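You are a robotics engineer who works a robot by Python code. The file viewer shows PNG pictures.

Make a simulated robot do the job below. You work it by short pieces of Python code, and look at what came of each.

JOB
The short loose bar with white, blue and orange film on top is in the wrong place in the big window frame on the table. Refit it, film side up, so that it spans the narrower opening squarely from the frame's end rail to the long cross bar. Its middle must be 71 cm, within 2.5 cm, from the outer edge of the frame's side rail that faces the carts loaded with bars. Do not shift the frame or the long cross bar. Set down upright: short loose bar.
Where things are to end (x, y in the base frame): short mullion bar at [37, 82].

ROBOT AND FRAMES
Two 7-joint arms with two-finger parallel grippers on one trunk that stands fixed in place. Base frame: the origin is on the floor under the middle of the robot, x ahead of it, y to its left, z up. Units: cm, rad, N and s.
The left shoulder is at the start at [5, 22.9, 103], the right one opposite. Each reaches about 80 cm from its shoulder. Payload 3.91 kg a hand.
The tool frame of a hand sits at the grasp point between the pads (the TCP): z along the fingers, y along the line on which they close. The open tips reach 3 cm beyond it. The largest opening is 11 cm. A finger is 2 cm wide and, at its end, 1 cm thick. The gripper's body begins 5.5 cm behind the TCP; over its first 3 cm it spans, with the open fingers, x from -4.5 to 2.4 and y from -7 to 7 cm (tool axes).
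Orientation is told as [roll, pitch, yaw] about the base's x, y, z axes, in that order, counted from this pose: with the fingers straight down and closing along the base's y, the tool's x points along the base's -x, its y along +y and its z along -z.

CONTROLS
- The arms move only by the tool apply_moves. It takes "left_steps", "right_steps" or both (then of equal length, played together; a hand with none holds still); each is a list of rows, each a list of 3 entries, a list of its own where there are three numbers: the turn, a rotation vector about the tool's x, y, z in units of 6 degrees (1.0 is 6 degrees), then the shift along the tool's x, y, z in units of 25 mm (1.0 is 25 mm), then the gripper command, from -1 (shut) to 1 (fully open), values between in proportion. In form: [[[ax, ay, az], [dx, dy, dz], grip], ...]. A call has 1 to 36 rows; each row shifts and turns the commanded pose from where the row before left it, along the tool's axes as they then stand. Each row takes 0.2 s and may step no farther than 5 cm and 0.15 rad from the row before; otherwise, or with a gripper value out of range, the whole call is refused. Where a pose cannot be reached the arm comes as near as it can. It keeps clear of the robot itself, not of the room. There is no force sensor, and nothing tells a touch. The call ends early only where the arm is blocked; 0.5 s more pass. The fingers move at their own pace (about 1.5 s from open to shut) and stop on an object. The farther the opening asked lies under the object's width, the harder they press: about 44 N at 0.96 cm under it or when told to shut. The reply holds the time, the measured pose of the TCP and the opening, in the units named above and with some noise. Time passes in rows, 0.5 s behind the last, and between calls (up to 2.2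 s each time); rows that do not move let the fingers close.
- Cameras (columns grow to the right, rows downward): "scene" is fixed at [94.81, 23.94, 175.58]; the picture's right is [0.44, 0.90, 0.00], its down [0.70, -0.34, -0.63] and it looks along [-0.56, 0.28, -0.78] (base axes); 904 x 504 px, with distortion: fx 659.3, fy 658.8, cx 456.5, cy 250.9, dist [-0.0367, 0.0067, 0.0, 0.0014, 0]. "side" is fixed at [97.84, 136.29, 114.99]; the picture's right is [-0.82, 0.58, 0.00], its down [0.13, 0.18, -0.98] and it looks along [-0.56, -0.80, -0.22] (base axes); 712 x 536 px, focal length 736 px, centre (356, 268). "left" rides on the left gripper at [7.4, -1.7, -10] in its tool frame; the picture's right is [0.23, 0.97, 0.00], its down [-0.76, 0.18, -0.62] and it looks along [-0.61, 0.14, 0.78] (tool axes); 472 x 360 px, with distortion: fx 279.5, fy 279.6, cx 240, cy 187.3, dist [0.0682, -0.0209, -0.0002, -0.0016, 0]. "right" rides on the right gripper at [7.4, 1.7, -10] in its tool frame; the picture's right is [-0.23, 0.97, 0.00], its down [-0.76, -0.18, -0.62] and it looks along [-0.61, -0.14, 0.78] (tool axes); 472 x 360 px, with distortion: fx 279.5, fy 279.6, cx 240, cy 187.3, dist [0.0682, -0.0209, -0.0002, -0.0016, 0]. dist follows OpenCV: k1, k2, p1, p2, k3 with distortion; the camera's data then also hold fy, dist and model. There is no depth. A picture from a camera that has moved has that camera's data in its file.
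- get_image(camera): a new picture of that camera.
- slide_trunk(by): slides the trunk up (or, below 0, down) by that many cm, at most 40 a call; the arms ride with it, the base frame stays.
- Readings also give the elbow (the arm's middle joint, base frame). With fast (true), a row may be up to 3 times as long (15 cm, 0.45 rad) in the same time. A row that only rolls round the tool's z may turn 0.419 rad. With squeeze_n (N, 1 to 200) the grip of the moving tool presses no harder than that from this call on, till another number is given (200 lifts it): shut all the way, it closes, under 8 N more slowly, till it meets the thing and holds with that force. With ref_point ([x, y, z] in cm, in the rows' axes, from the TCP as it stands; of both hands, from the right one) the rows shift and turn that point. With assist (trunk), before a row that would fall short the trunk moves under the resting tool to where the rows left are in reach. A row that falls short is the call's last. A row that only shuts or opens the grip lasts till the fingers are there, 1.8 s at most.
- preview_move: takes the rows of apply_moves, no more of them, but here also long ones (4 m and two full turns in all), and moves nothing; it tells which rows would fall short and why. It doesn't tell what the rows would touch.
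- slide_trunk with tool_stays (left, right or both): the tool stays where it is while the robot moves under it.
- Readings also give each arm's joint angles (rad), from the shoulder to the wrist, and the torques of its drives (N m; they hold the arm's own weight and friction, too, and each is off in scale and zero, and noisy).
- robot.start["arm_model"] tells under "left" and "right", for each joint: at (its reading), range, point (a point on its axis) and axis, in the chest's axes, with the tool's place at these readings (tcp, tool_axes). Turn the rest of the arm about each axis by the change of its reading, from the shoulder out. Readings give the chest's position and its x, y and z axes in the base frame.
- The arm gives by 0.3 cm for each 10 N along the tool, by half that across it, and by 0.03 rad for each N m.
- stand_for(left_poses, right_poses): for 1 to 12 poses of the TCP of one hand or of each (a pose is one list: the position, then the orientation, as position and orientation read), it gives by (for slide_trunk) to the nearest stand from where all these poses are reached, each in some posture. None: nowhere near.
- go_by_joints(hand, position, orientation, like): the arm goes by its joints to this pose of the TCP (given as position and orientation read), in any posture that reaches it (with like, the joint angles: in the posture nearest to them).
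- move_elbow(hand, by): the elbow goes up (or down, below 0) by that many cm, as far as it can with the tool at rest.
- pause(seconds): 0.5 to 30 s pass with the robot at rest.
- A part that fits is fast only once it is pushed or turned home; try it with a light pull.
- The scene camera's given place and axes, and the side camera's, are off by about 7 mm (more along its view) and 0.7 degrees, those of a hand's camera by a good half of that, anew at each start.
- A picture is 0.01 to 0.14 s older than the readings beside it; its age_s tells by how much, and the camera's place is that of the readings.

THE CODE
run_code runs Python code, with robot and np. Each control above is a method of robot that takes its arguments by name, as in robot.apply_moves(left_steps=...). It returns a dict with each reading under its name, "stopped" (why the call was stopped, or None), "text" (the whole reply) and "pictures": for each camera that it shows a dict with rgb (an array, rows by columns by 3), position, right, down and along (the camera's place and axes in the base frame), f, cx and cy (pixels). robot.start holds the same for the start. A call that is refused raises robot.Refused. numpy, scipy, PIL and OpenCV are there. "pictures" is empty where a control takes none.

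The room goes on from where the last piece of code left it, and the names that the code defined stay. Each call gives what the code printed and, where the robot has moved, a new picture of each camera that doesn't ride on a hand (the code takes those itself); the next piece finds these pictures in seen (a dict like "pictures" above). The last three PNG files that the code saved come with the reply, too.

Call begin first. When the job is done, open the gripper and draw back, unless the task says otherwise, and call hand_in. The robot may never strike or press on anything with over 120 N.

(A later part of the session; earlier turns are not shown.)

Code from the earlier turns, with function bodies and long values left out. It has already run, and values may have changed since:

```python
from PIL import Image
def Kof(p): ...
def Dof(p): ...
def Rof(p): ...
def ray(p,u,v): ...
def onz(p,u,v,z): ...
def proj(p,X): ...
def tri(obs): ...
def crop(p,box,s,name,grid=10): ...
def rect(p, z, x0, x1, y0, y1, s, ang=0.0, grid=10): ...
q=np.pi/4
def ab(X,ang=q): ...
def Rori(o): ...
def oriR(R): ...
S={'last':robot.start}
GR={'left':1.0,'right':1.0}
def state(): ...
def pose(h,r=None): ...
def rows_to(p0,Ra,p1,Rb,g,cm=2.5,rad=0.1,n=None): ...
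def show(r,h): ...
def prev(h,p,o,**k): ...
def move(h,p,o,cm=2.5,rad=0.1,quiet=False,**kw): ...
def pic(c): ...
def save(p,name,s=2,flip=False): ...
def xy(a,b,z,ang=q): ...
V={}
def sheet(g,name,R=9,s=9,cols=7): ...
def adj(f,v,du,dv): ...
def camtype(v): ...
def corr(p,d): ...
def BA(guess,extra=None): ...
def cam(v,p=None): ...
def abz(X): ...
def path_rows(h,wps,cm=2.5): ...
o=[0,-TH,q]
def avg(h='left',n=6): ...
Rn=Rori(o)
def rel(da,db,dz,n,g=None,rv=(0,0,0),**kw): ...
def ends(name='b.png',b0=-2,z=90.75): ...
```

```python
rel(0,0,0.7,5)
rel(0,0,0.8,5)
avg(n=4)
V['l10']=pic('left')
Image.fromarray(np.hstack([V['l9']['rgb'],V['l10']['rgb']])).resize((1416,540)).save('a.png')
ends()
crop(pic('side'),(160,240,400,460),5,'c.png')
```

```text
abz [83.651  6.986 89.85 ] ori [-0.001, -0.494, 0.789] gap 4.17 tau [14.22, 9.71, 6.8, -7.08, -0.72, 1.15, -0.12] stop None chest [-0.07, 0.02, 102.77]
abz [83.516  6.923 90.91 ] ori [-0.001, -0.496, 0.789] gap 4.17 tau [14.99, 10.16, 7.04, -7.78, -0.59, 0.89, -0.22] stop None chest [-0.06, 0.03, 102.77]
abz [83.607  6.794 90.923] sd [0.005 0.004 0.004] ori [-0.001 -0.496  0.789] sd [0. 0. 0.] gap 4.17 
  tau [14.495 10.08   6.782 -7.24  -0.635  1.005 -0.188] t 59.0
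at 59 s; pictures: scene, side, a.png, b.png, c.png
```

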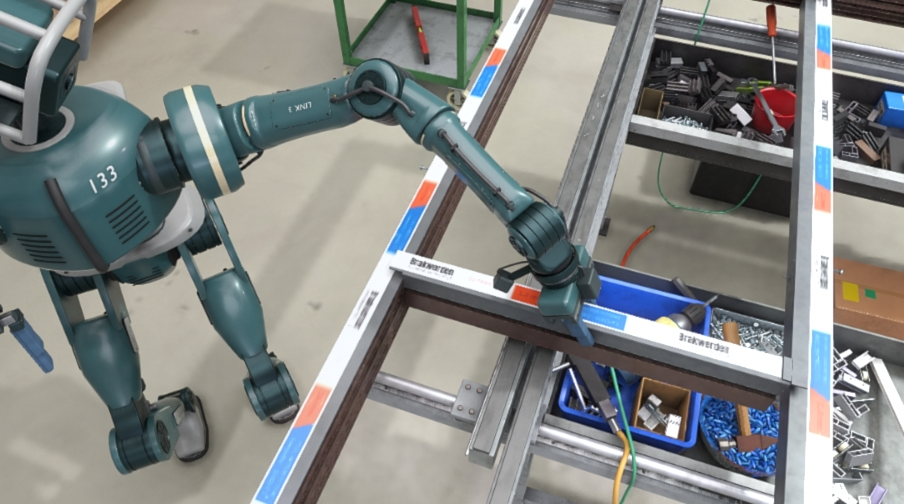

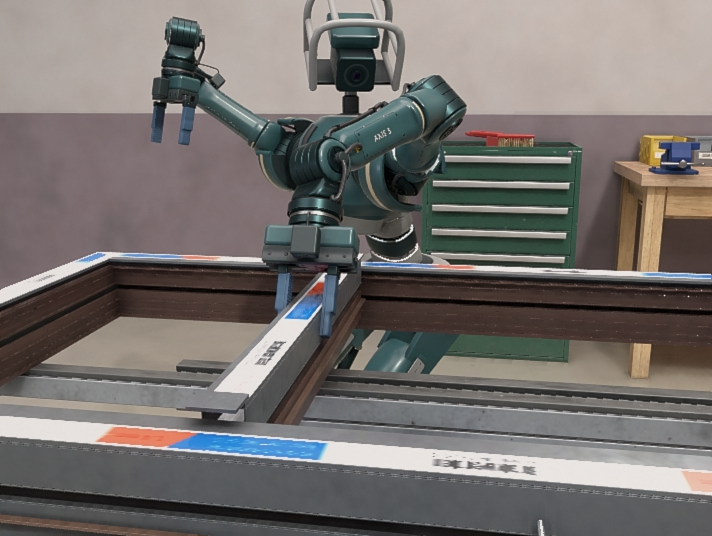

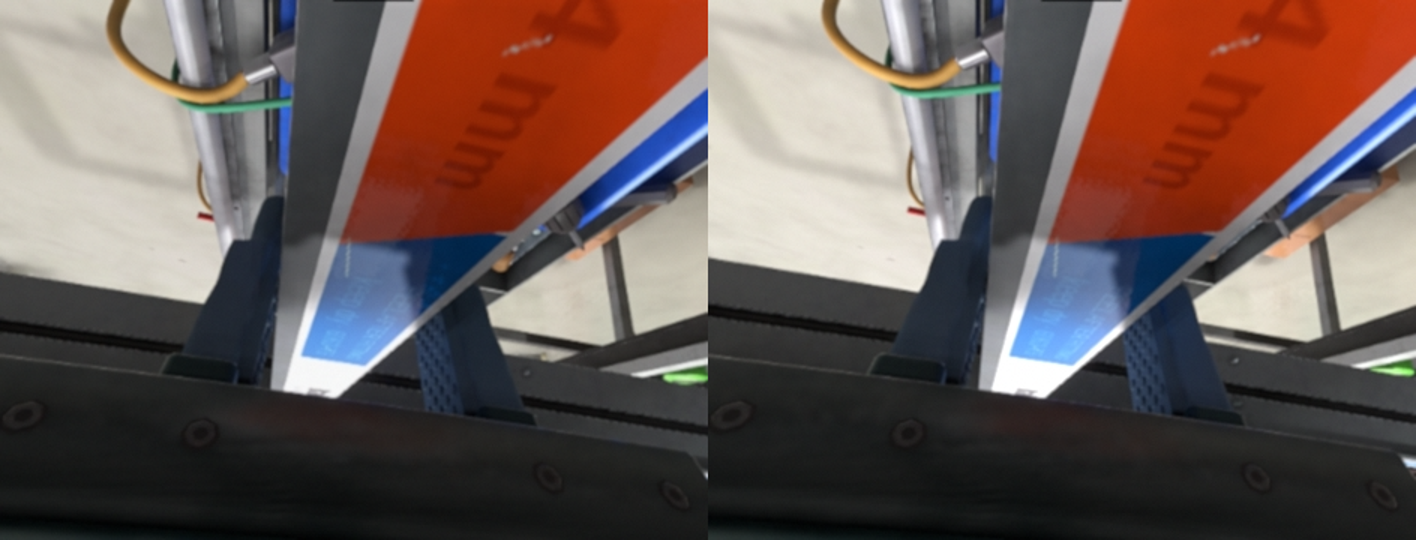

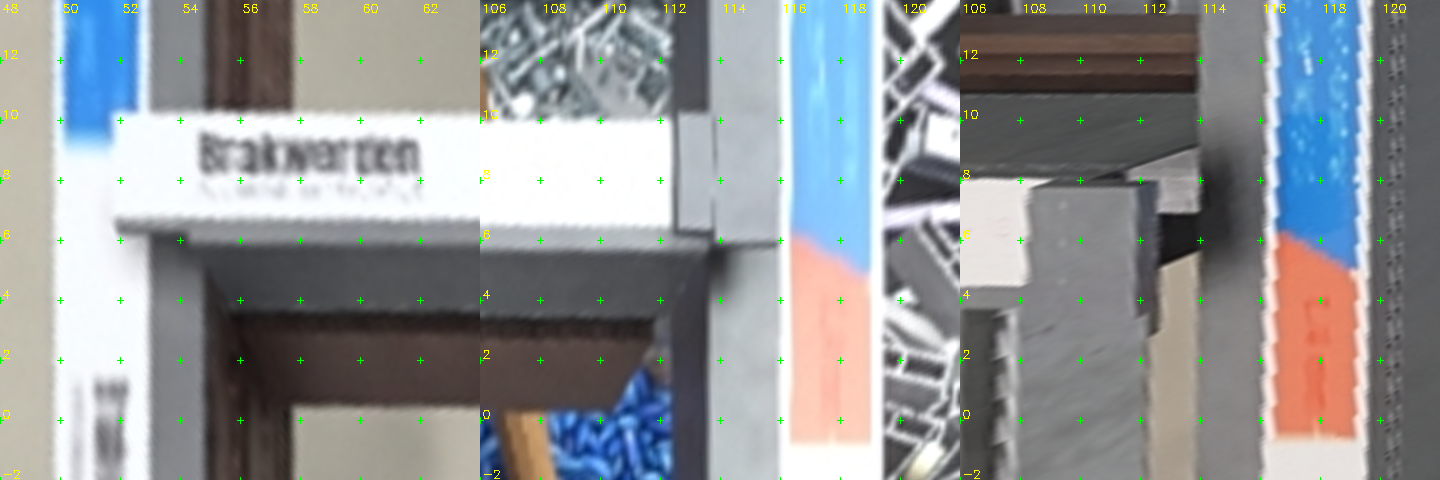

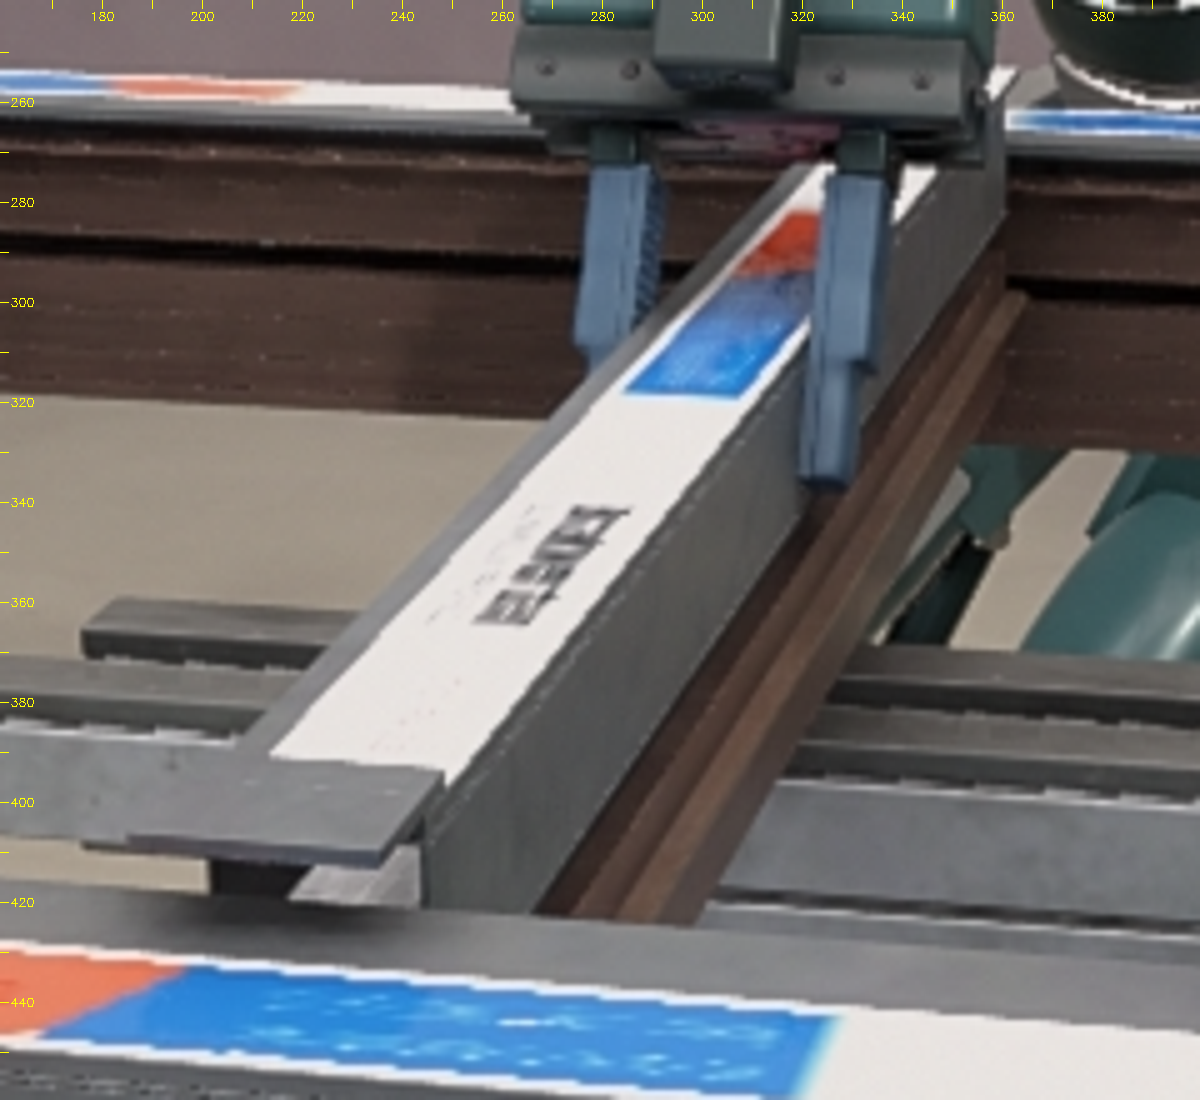

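```python
ends('a.png',-2,92.1)
rel(0,4,0,8)
rel(0,4,0,8)
avg(n=3)
ends('b.png',6,92.1)
```

```text
abz [83.651 10.861 90.91 ] ori [-0.003, -0.496, 0.789] gap 4.17 tau [12.78, 11.69, 7.65, -6.84, -0.62, 1.11, -0.16] stop None chest [-0.06, 0.03, 102.77]
abz [83.538 14.977 90.94 ] ori [-0.003, -0.496, 0.789] gap 4.17 tau [12.42, 13.68, 8.03, -6.31, -0.48, 0.98, -0.16] stop None chest [-0.07, 0.03, 102.77]
abz [83.54  14.965 90.99 ] sd [0.    0.005 0.   ] ori [-0.002 -0.496  0.789] sd [0.001 0.    0.   ] gap 4.17 
  tau [11.857 13.407  7.823 -6.33  -0.55   1.1   -0.21 ] t 64.5
at 64 s; pictures: scene, side, a.png, b.png
```

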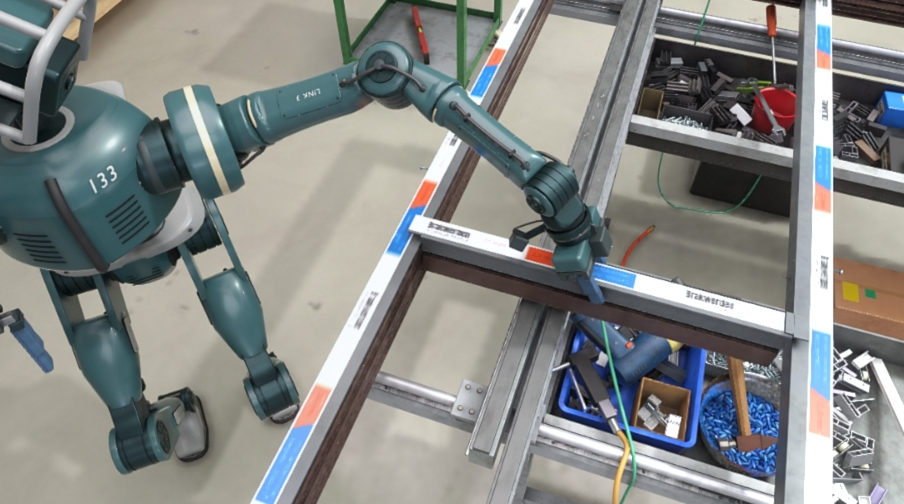

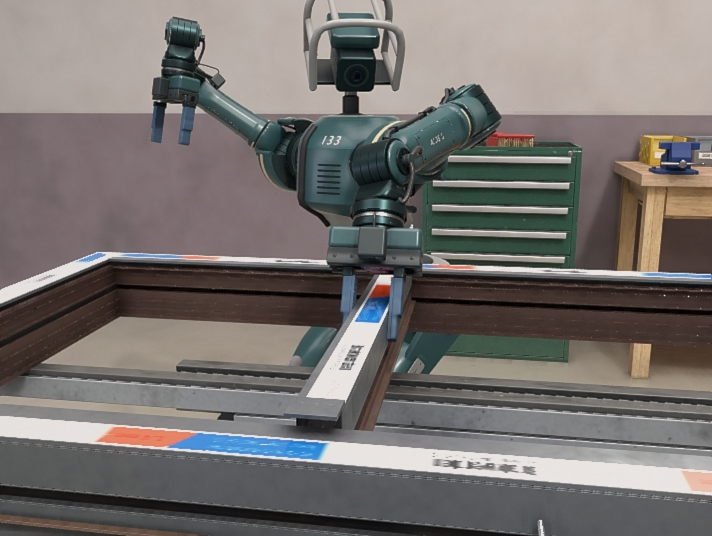

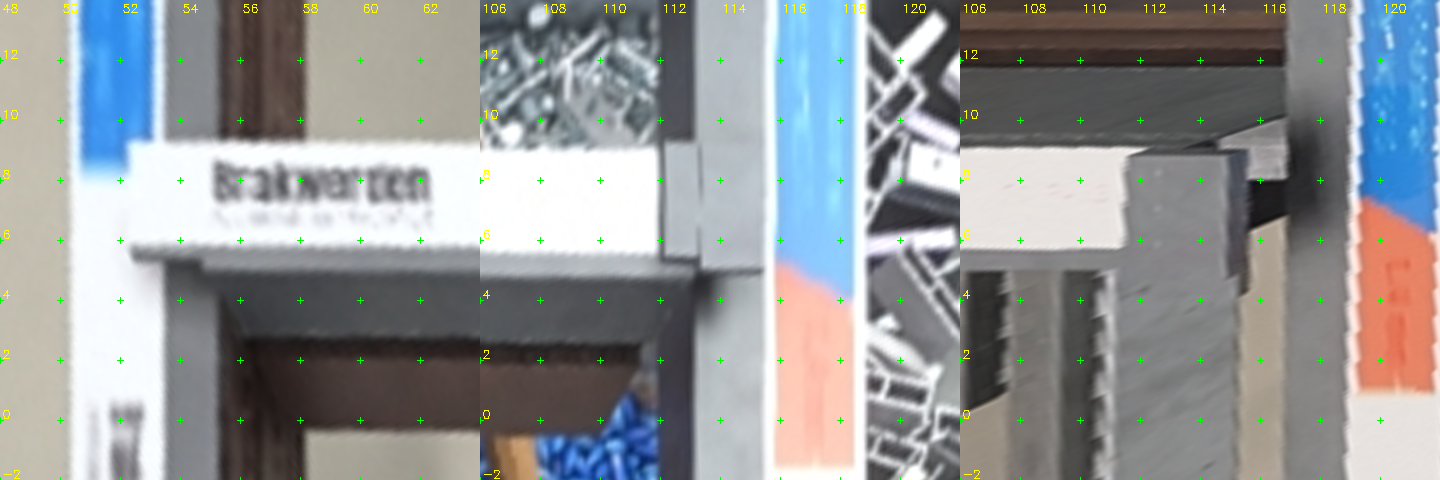

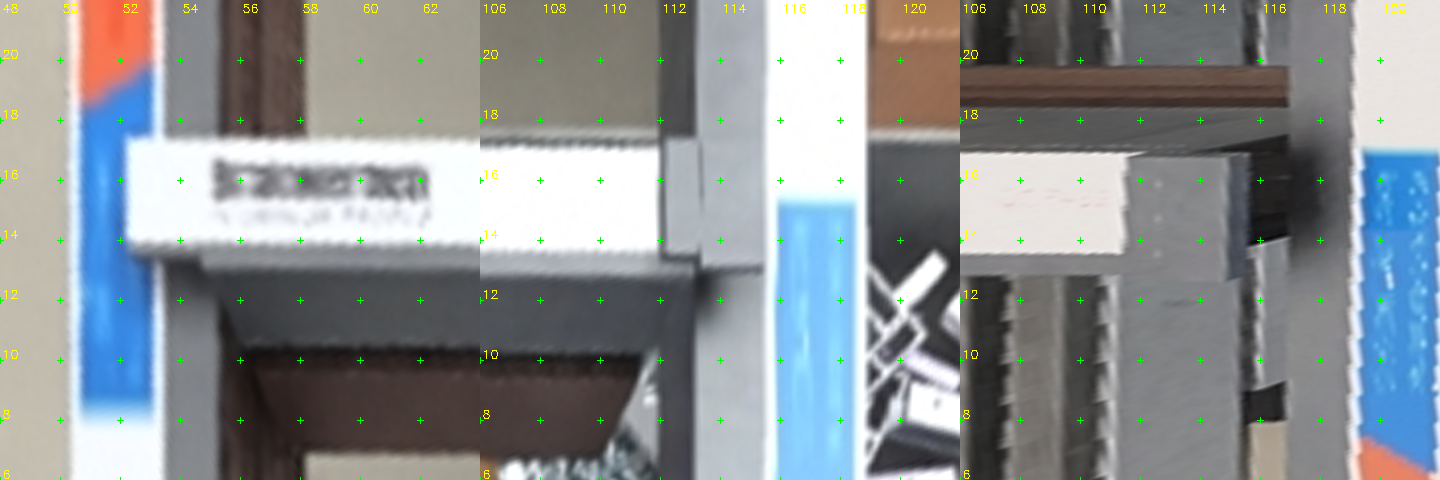

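```python
rel(0.03,6,0,12)
rel(0.03,6,0,12)
avg(n=3)
ends('b.png',20,92.1)
crop(pic('scene'),(750,220,860,310),9,'a.png')
```

```text
abz [83.538 20.86  90.93 ] ori [-0.003, -0.496, 0.789] gap 4.17 tau [9.76, 16.12, 8.73, -5.69, -0.36, 1.05, -0.23] stop None chest [-0.07, 0.03, 102.77]
abz [83.63 26.92 91.03] ori [-0.003, -0.496, 0.789] gap 4.17 tau [9.54, 18.0, 8.1, -4.25, -0.4, 1.12, -0.22] stop None chest [-0.08, 0.04, 102.77]
abz [83.615 26.934 91.07 ] sd [0. 0. 0.] ori [-0.003 -0.496  0.789] sd [0. 0. 0.] gap 4.17 
  tau [ 8.483 17.84   8.307 -4.593 -0.327  1.19  -0.173] t 71.6
at 72 s; pictures: scene, side, b.png, a.png
```

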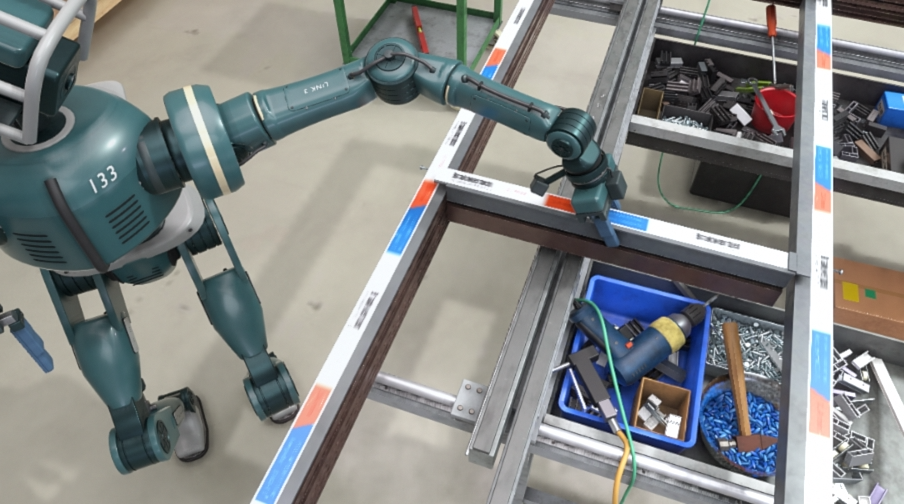

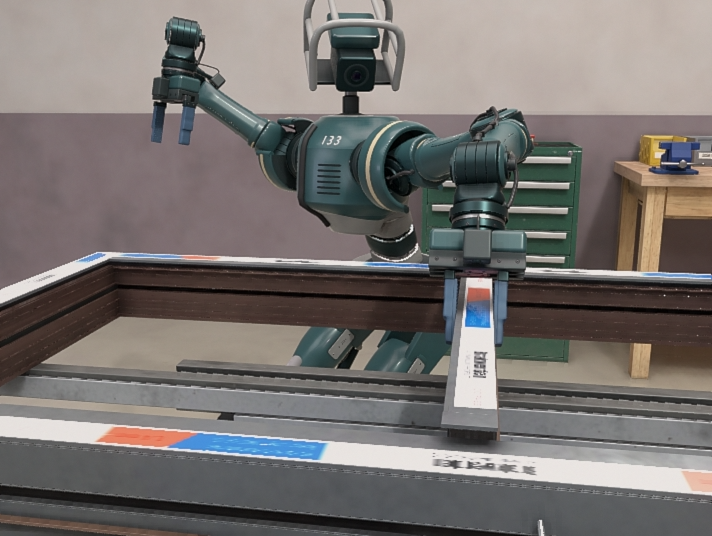

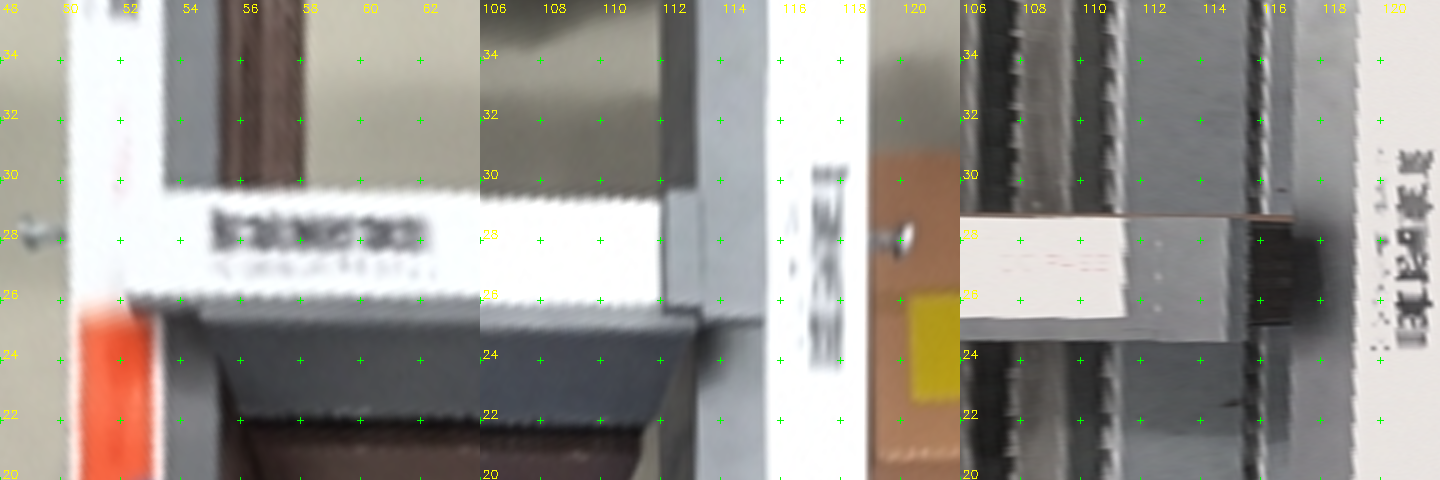

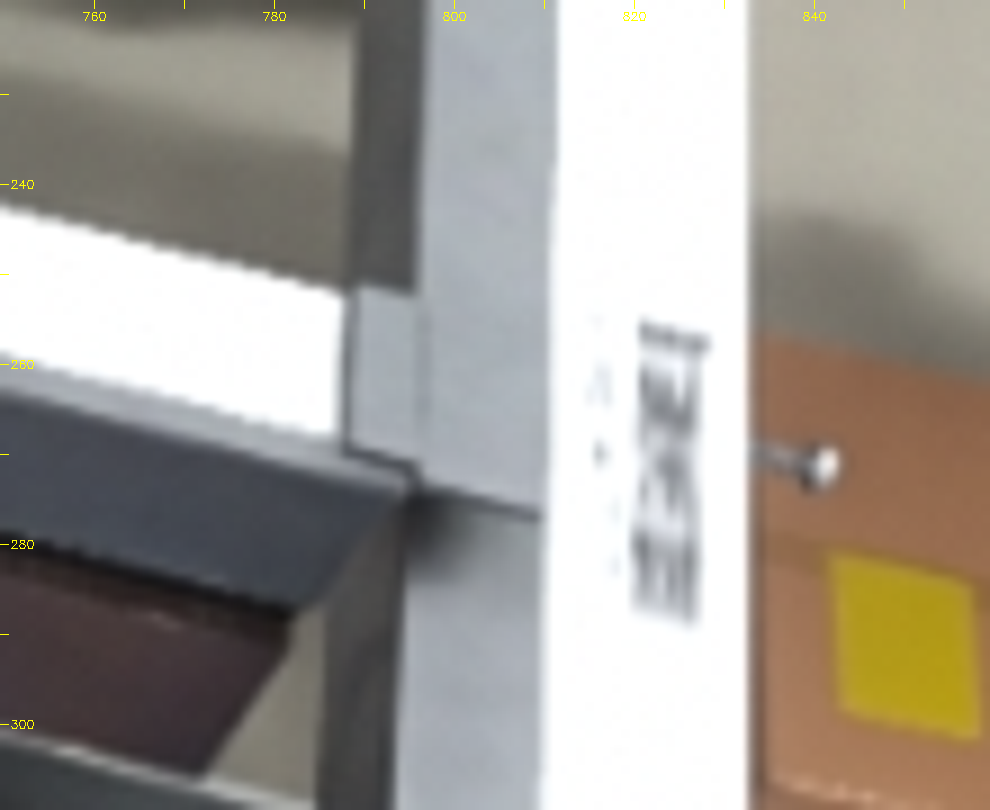

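```python
for i in range(9):
    r=rel(0,0.6,0,2)
    t=r['left_joint torques']
    if abs(t[6]+0.18)>0.3 or abs(t[4]+0.3)>0.4 or r['stopped']: print('touch?');break
avg(n=3)
ends('b.png',24,92.1)
crop(pic('scene'),(750,210,860,300),9,'a.png')
```

```text
abz [83.552 27.436 91.12 ] ori [-0.003, -0.496, 0.789] gap 4.17 tau [8.81, 17.52, 7.65, -4.53, -0.42, 1.31, -0.15] stop None chest [-0.08, 0.04, 102.77]
abz [83.622 28.001 91.01 ] ori [-0.003, -0.496, 0.789] gap 4.17 tau [8.68, 17.35, 7.83, -3.99, -0.33, 1.28, -0.15] stop None chest [-0.08, 0.04, 102.77]
abz [83.516 28.786 90.98 ] ori [-0.003, -0.496, 0.789] gap 4.17 tau [7.64, 19.06, 8.28, -4.25, -0.21, 1.22, -0.17] stop None chest [-0.09, 0.04, 102.77]
abz [83.545 29.366 91.06 ] ori [-0.003, -0.496, 0.789] gap 4.17 tau [8.26, 18.12, 8.18, -4.25, -0.27, 1.18, -0.12] stop None chest [-0.08, 0.04, 102.77]
abz [83.467 29.981 90.88 ] ori [-0.003, -0.496, 0.789] gap 4.17 tau [7.62, 18.89, 8.23, -4.41, -0.18, 1.18, -0.21] stop None chest [-0.09, 0.05, 102.77]
abz [83.622 30.462 91.01 ] ori [-0.003, -0.496, 0.789] gap 4.17 tau [8.3, 18.13, 7.56, -4.23, -0.26, 1.16, -0.2] stop None chest [-0.08, 0.04, 102.77]
abz [83.495 31.127 90.86 ] ori [-0.003, -0.496, 0.789] gap 4.17 tau [7.14, 19.41, 8.3, -4.33, -0.08, 1.26, -0.19] stop None chest [-0.08, 0.04, 102.77]
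abz [83.587 31.756 90.95 ] ori [-0.001, -0.496, 0.789] gap 4.17 tau [7.62, 19.22, 8.08, -4.32, -0.02, 1.31, -0.24] stop None chest [-0.08, 0.04, 102.77]
abz [83.516 32.166 91.02 ] ori [-0.001, -0.496, 0.788] gap 4.17 tau [7.78, 18.86, 7.57, -4.1, -0.14, 1.22, -0.12] stop None chest [-0.09, 0.05, 102.77]
abz [83.559 32.275 90.983] sd [0.047 0.075 0.026] ori [-0.002 -0.495  0.788] sd [0. 0. 0.] gap 4.17 
  tau [ 7.62  18.98   7.613 -4.097 -0.147  1.23  -0.177] t 80.2
at 80 s; pictures: scene, side, b.png, a.png
```

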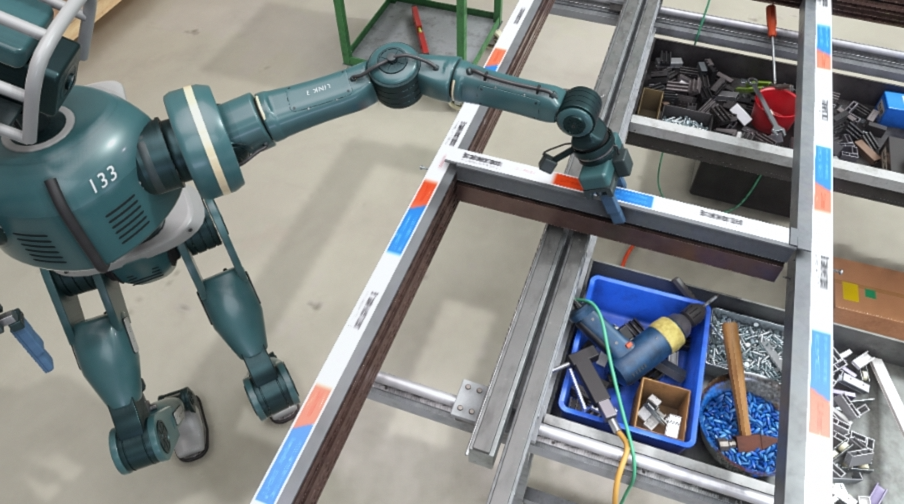

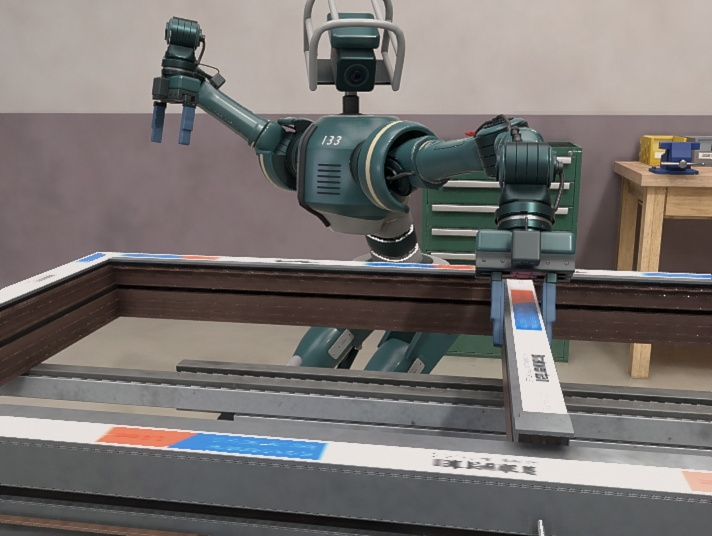

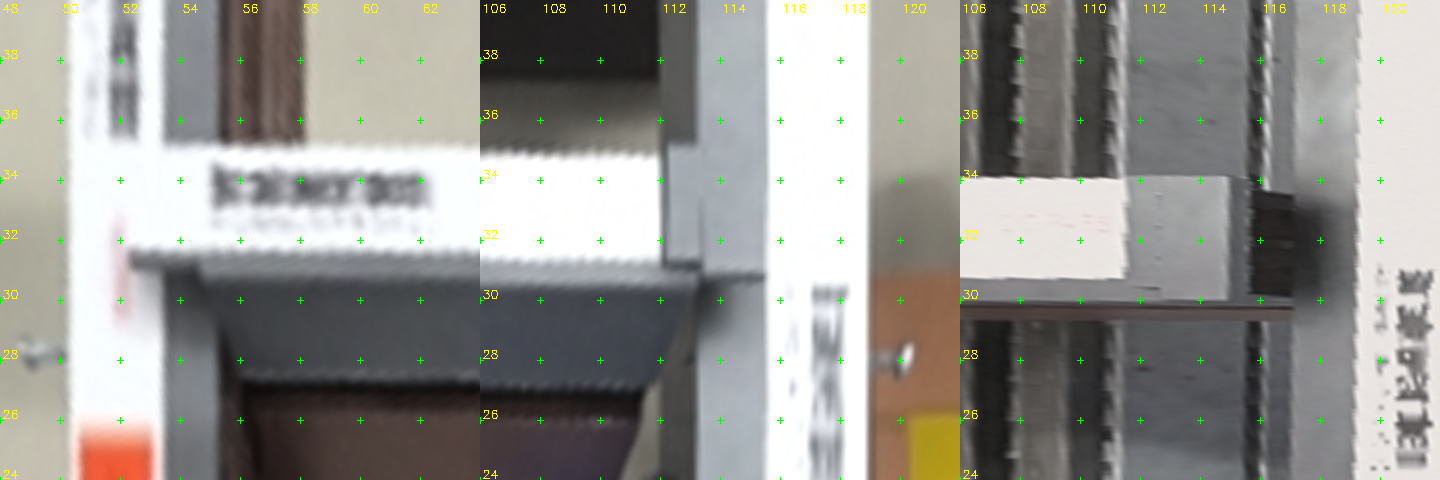

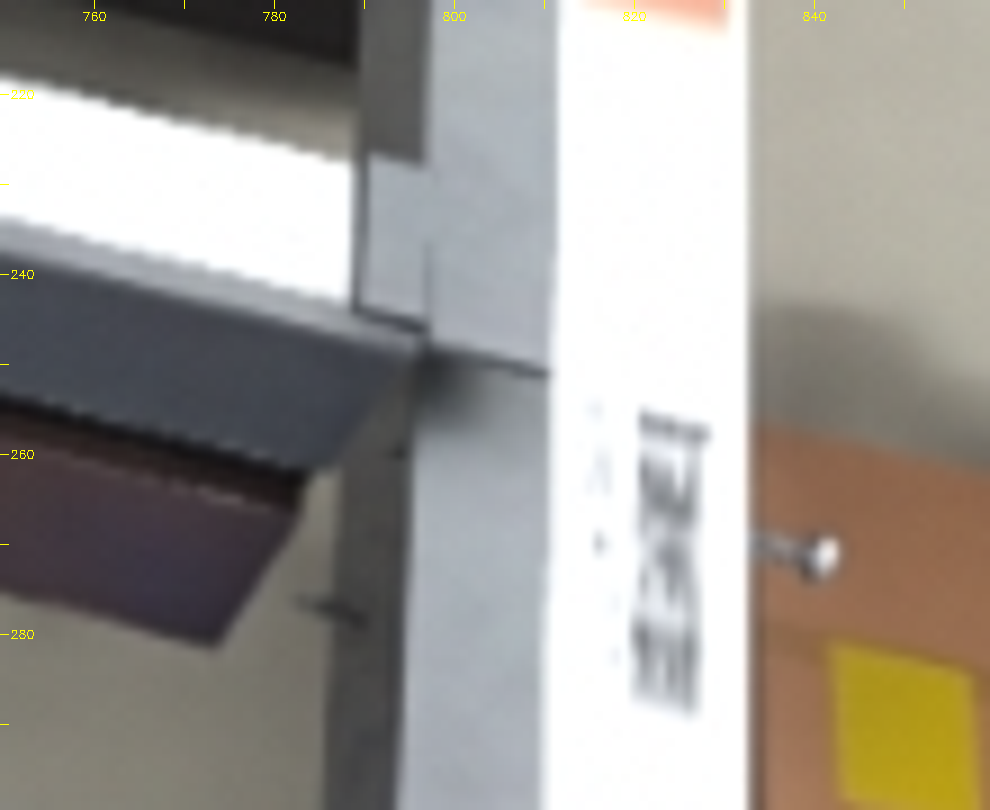

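```python
rel(0.03,0.1,-0.8,5)
rel(0,0,-0.4,4)
rel(0,0,-0.35,4)
avg(n=3)
ends('b.png',24,90.75)
crop(pic('side'),(440,260,640,480),5,'a.png')
```

```text
abz [83.615 32.364 90.09 ] ori [-0.002, -0.495, 0.788] gap 4.17 tau [7.66, 18.46, 7.42, -4.03, -0.22, 1.18, -0.16] stop None chest [-0.08, 0.04, 102.77]
abz [83.488 32.393 89.82 ] ori [-0.002, -0.495, 0.788] gap 4.17 tau [6.87, 18.57, 7.74, -4.5, -0.09, 1.21, -0.22] stop None chest [-0.09, 0.04, 102.77]
abz [83.651 32.343 89.52 ] ori [-0.002, -0.495, 0.788] gap 4.17 tau [7.57, 17.92, 7.17, -3.99, -0.19, 1.25, -0.15] stop None chest [-0.09, 0.04, 102.77]
abz [83.512 32.383 89.42 ] sd [0.005 0.    0.   ] ori [-0.003 -0.5    0.789] sd [0. 0. 0.] gap 4.17 
  tau [ 7.533 18.173  7.55  -4.01  -0.127  1.17  -0.187] t 85.2
at 85 s; pictures: scene, side, b.png, a.png
```

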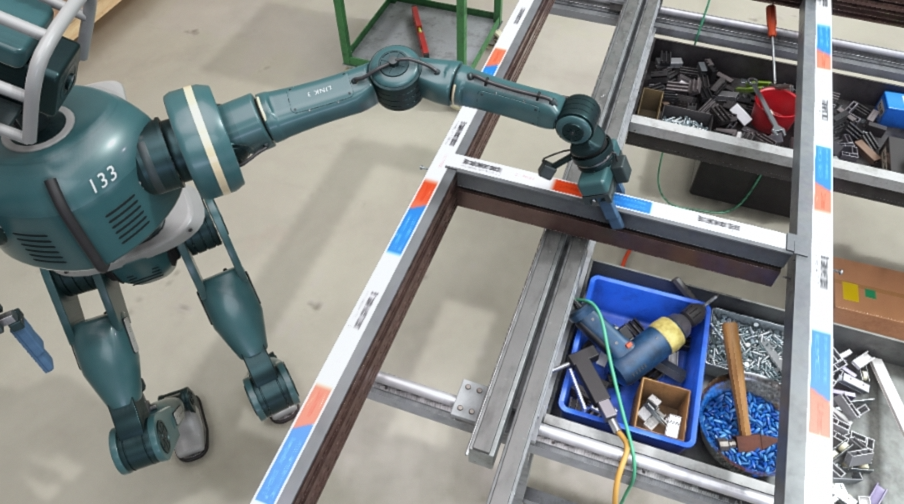

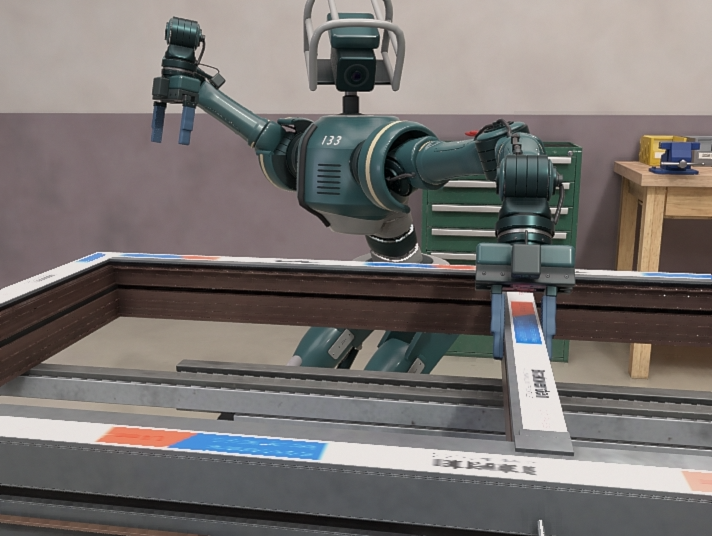

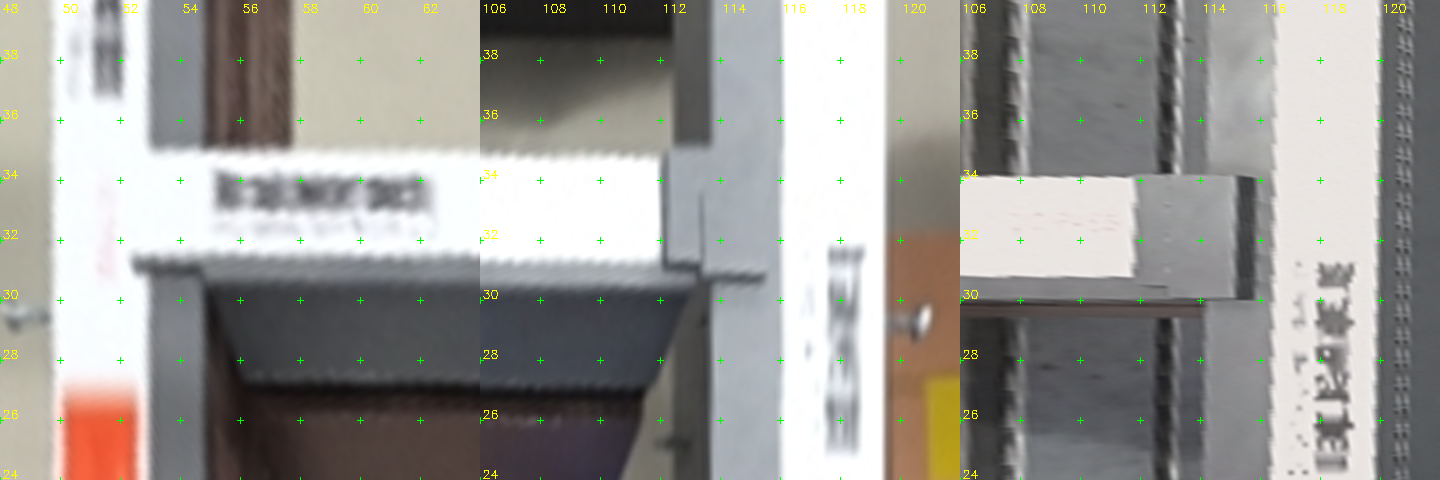

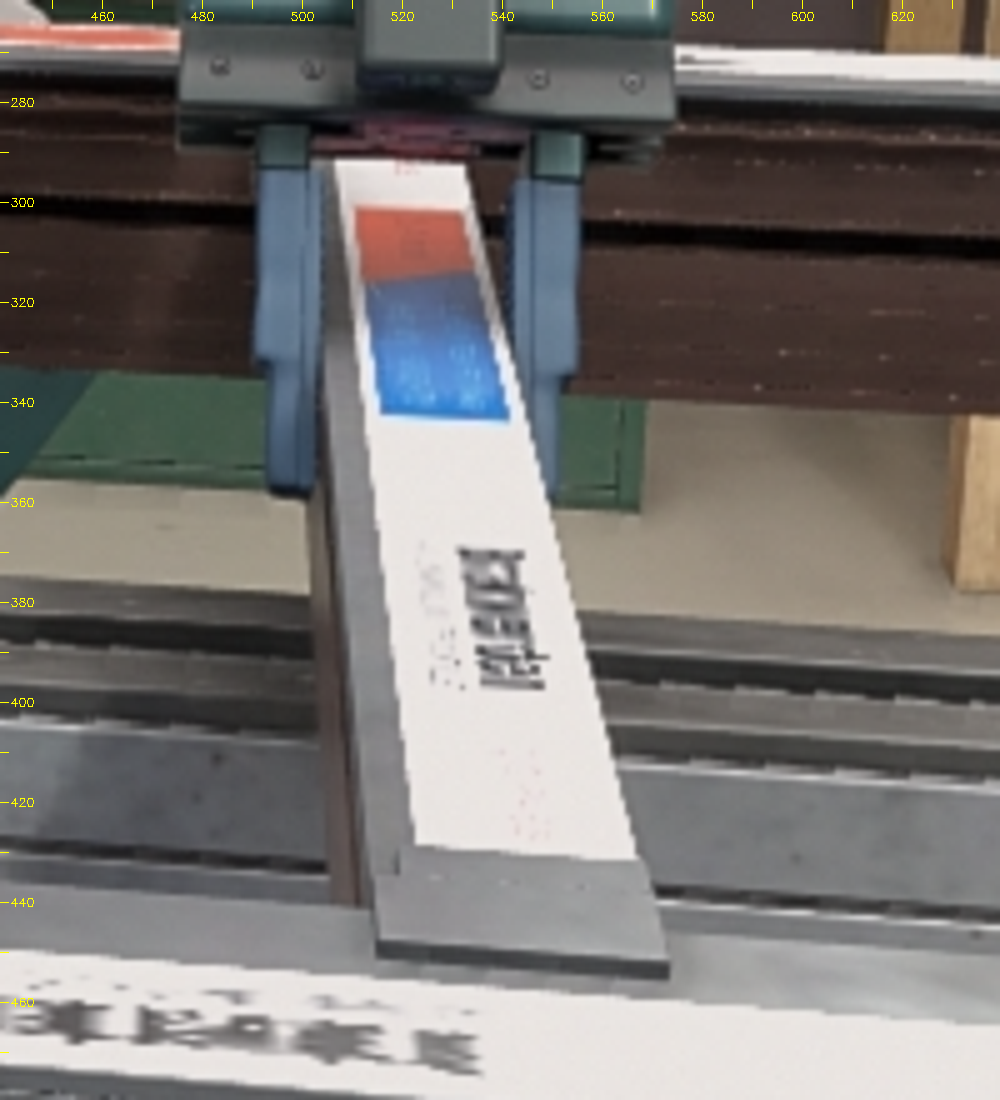

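```python
for i in range(5):
    r=rel(0,0,-0.1,2)
    t=r['left_joint torques']
    if t[1]<15.0 or t[5]<0.6: break
avg(n=3)
```

```text
abz [83.495 32.371 89.42 ] ori [-0.001, -0.5, 0.789] gap 4.17 tau [6.85, 17.72, 6.96, -3.84, -0.14, 1.07, -0.11] stop None chest [-0.09, 0.04, 102.77]
abz [83.467 32.357 89.42 ] ori [0.001, -0.498, 0.787] gap 4.17 tau [6.99, 16.47, 6.52, -3.74, -0.09, 0.81, -0.17] stop None chest [-0.09, 0.02, 102.78]
abz [83.446 32.294 89.45 ] ori [0.003, -0.498, 0.787] gap 4.17 tau [6.03, 15.1, 6.1, -2.62, -0.11, 0.67, -0.16] stop None chest [-0.09, 0.02, 102.78]
abz [83.439 32.286 89.45 ] ori [0.003, -0.498, 0.787] gap 4.17 tau [5.85, 14.81, 5.8, -3.03, -0.17, 0.96, -0.11] stop None chest [-0.12, -0.03, 102.78]
abz [83.439 32.286 89.45 ] sd [0. 0. 0.] ori [ 0.003 -0.498  0.787] sd [0. 0. 0.] gap 4.17 
  tau [ 4.963 14.3    5.703 -3.207 -0.053  0.637 -0.16 ] t 88.7
at 89 s; pictures: scene, side
```

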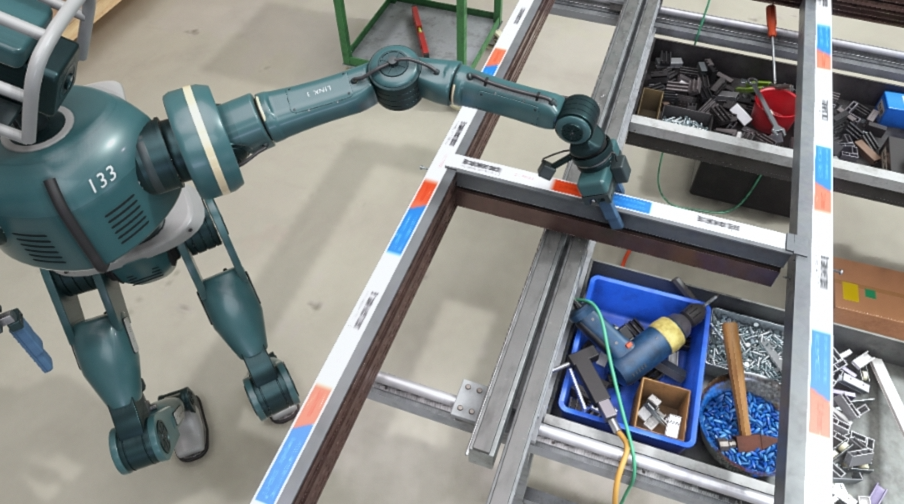

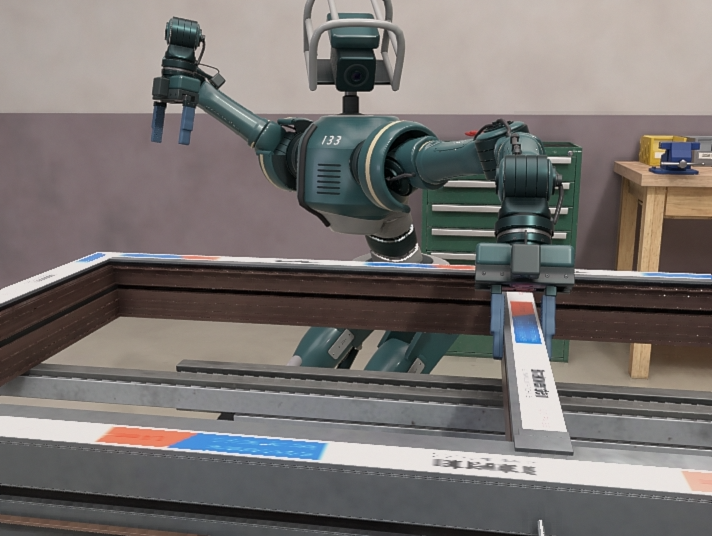

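```python
rel(0,0,0,2,g=-0.05)
rel(0,0,0,2,g=0.6)
rel(-2,0,6,8)
GR['left']=1.0
rel(-4,0,8,6)
V['l11']=pic('left')
move('left',xy(52,30,106),[0,0,q],cm=2); V['l12']=pic('left')
move('left',xy(45,15,115),[0,0,q],cm=2); V['l13']=pic('left')
save(V['l12'],'a.png')
s_=pic('scene');d_=pic('side')
Image.fromarray(rect(cam('sc',s_),90.7,44,126,-40,46,12,q,5)).save('b.png')
Image.fromarray(np.vstack([rect(cam('l',V['l12']),90.75,46,82,24,40,30,q,2),rect(cam('l',V['l11']),90.75,84,120,24,40,30,q,2)])).save('c.png')
```

```text
abz [83.587 32.308 89.12 ] ori [0.002, -0.5, 0.788] gap 5.19 tau [4.58, 14.51, 5.27, -3.49, -0.03, 0.54, -0.25] stop None chest [-0.07, -0.05, 102.95]
abz [83.509 32.343 89.15 ] ori [0.001, -0.498, 0.786] gap 8.79 tau [4.98, 13.76, 5.49, -3.0, -0.11, 0.45, -0.19] stop None chest [-0.08, -0.05, 102.95]
abz [81.607 32.449 95.1  ] ori [0.001, -0.498, 0.786] gap 8.79 tau [4.52, 15.34, 5.9, -2.4, -0.23, 0.35, -0.22] stop None chest [-0.05, 0.02, 103.18]
abz [ 77.513  32.329 103.08 ] ori [0.002, -0.498, 0.787] gap 10.99 tau [2.95, 14.28, 6.36, -2.09, -0.19, 0.39, -0.15] stop None chest [-0.03, 0.08, 102.95]
left t 98.0 pos [15.69, 58.09, 105.81] ori [0.001, 0.0, 0.788] gap 10.99 stopped None
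   q [0.855, 2.4, -0.742, 1.724, 2.122, -1.752, 0.382] tau [-2.57, 6.56, 6.32, -3.94, -0.01, 0.0, -0.2] elbow [-10.7, 44.98, 118.59] chest [-0.04, 0.07, 102.99]
left t 100.4 pos [21.03, 42.2, 115.07] ori [0.0, -0.005, 0.78] gap 10.99 stopped None
   q [0.627, 2.396, -0.115, 1.847, 2.429, -1.913, 0.89] tau [0.3, 5.93, 4.72, -5.3, -0.08, 0.09, -0.23] elbow [-6.87, 44.07, 122.48] chest [0.02, -0.02, 103.03]
at 100 s; pictures: scene, side, a.png, b.png, c.png
```

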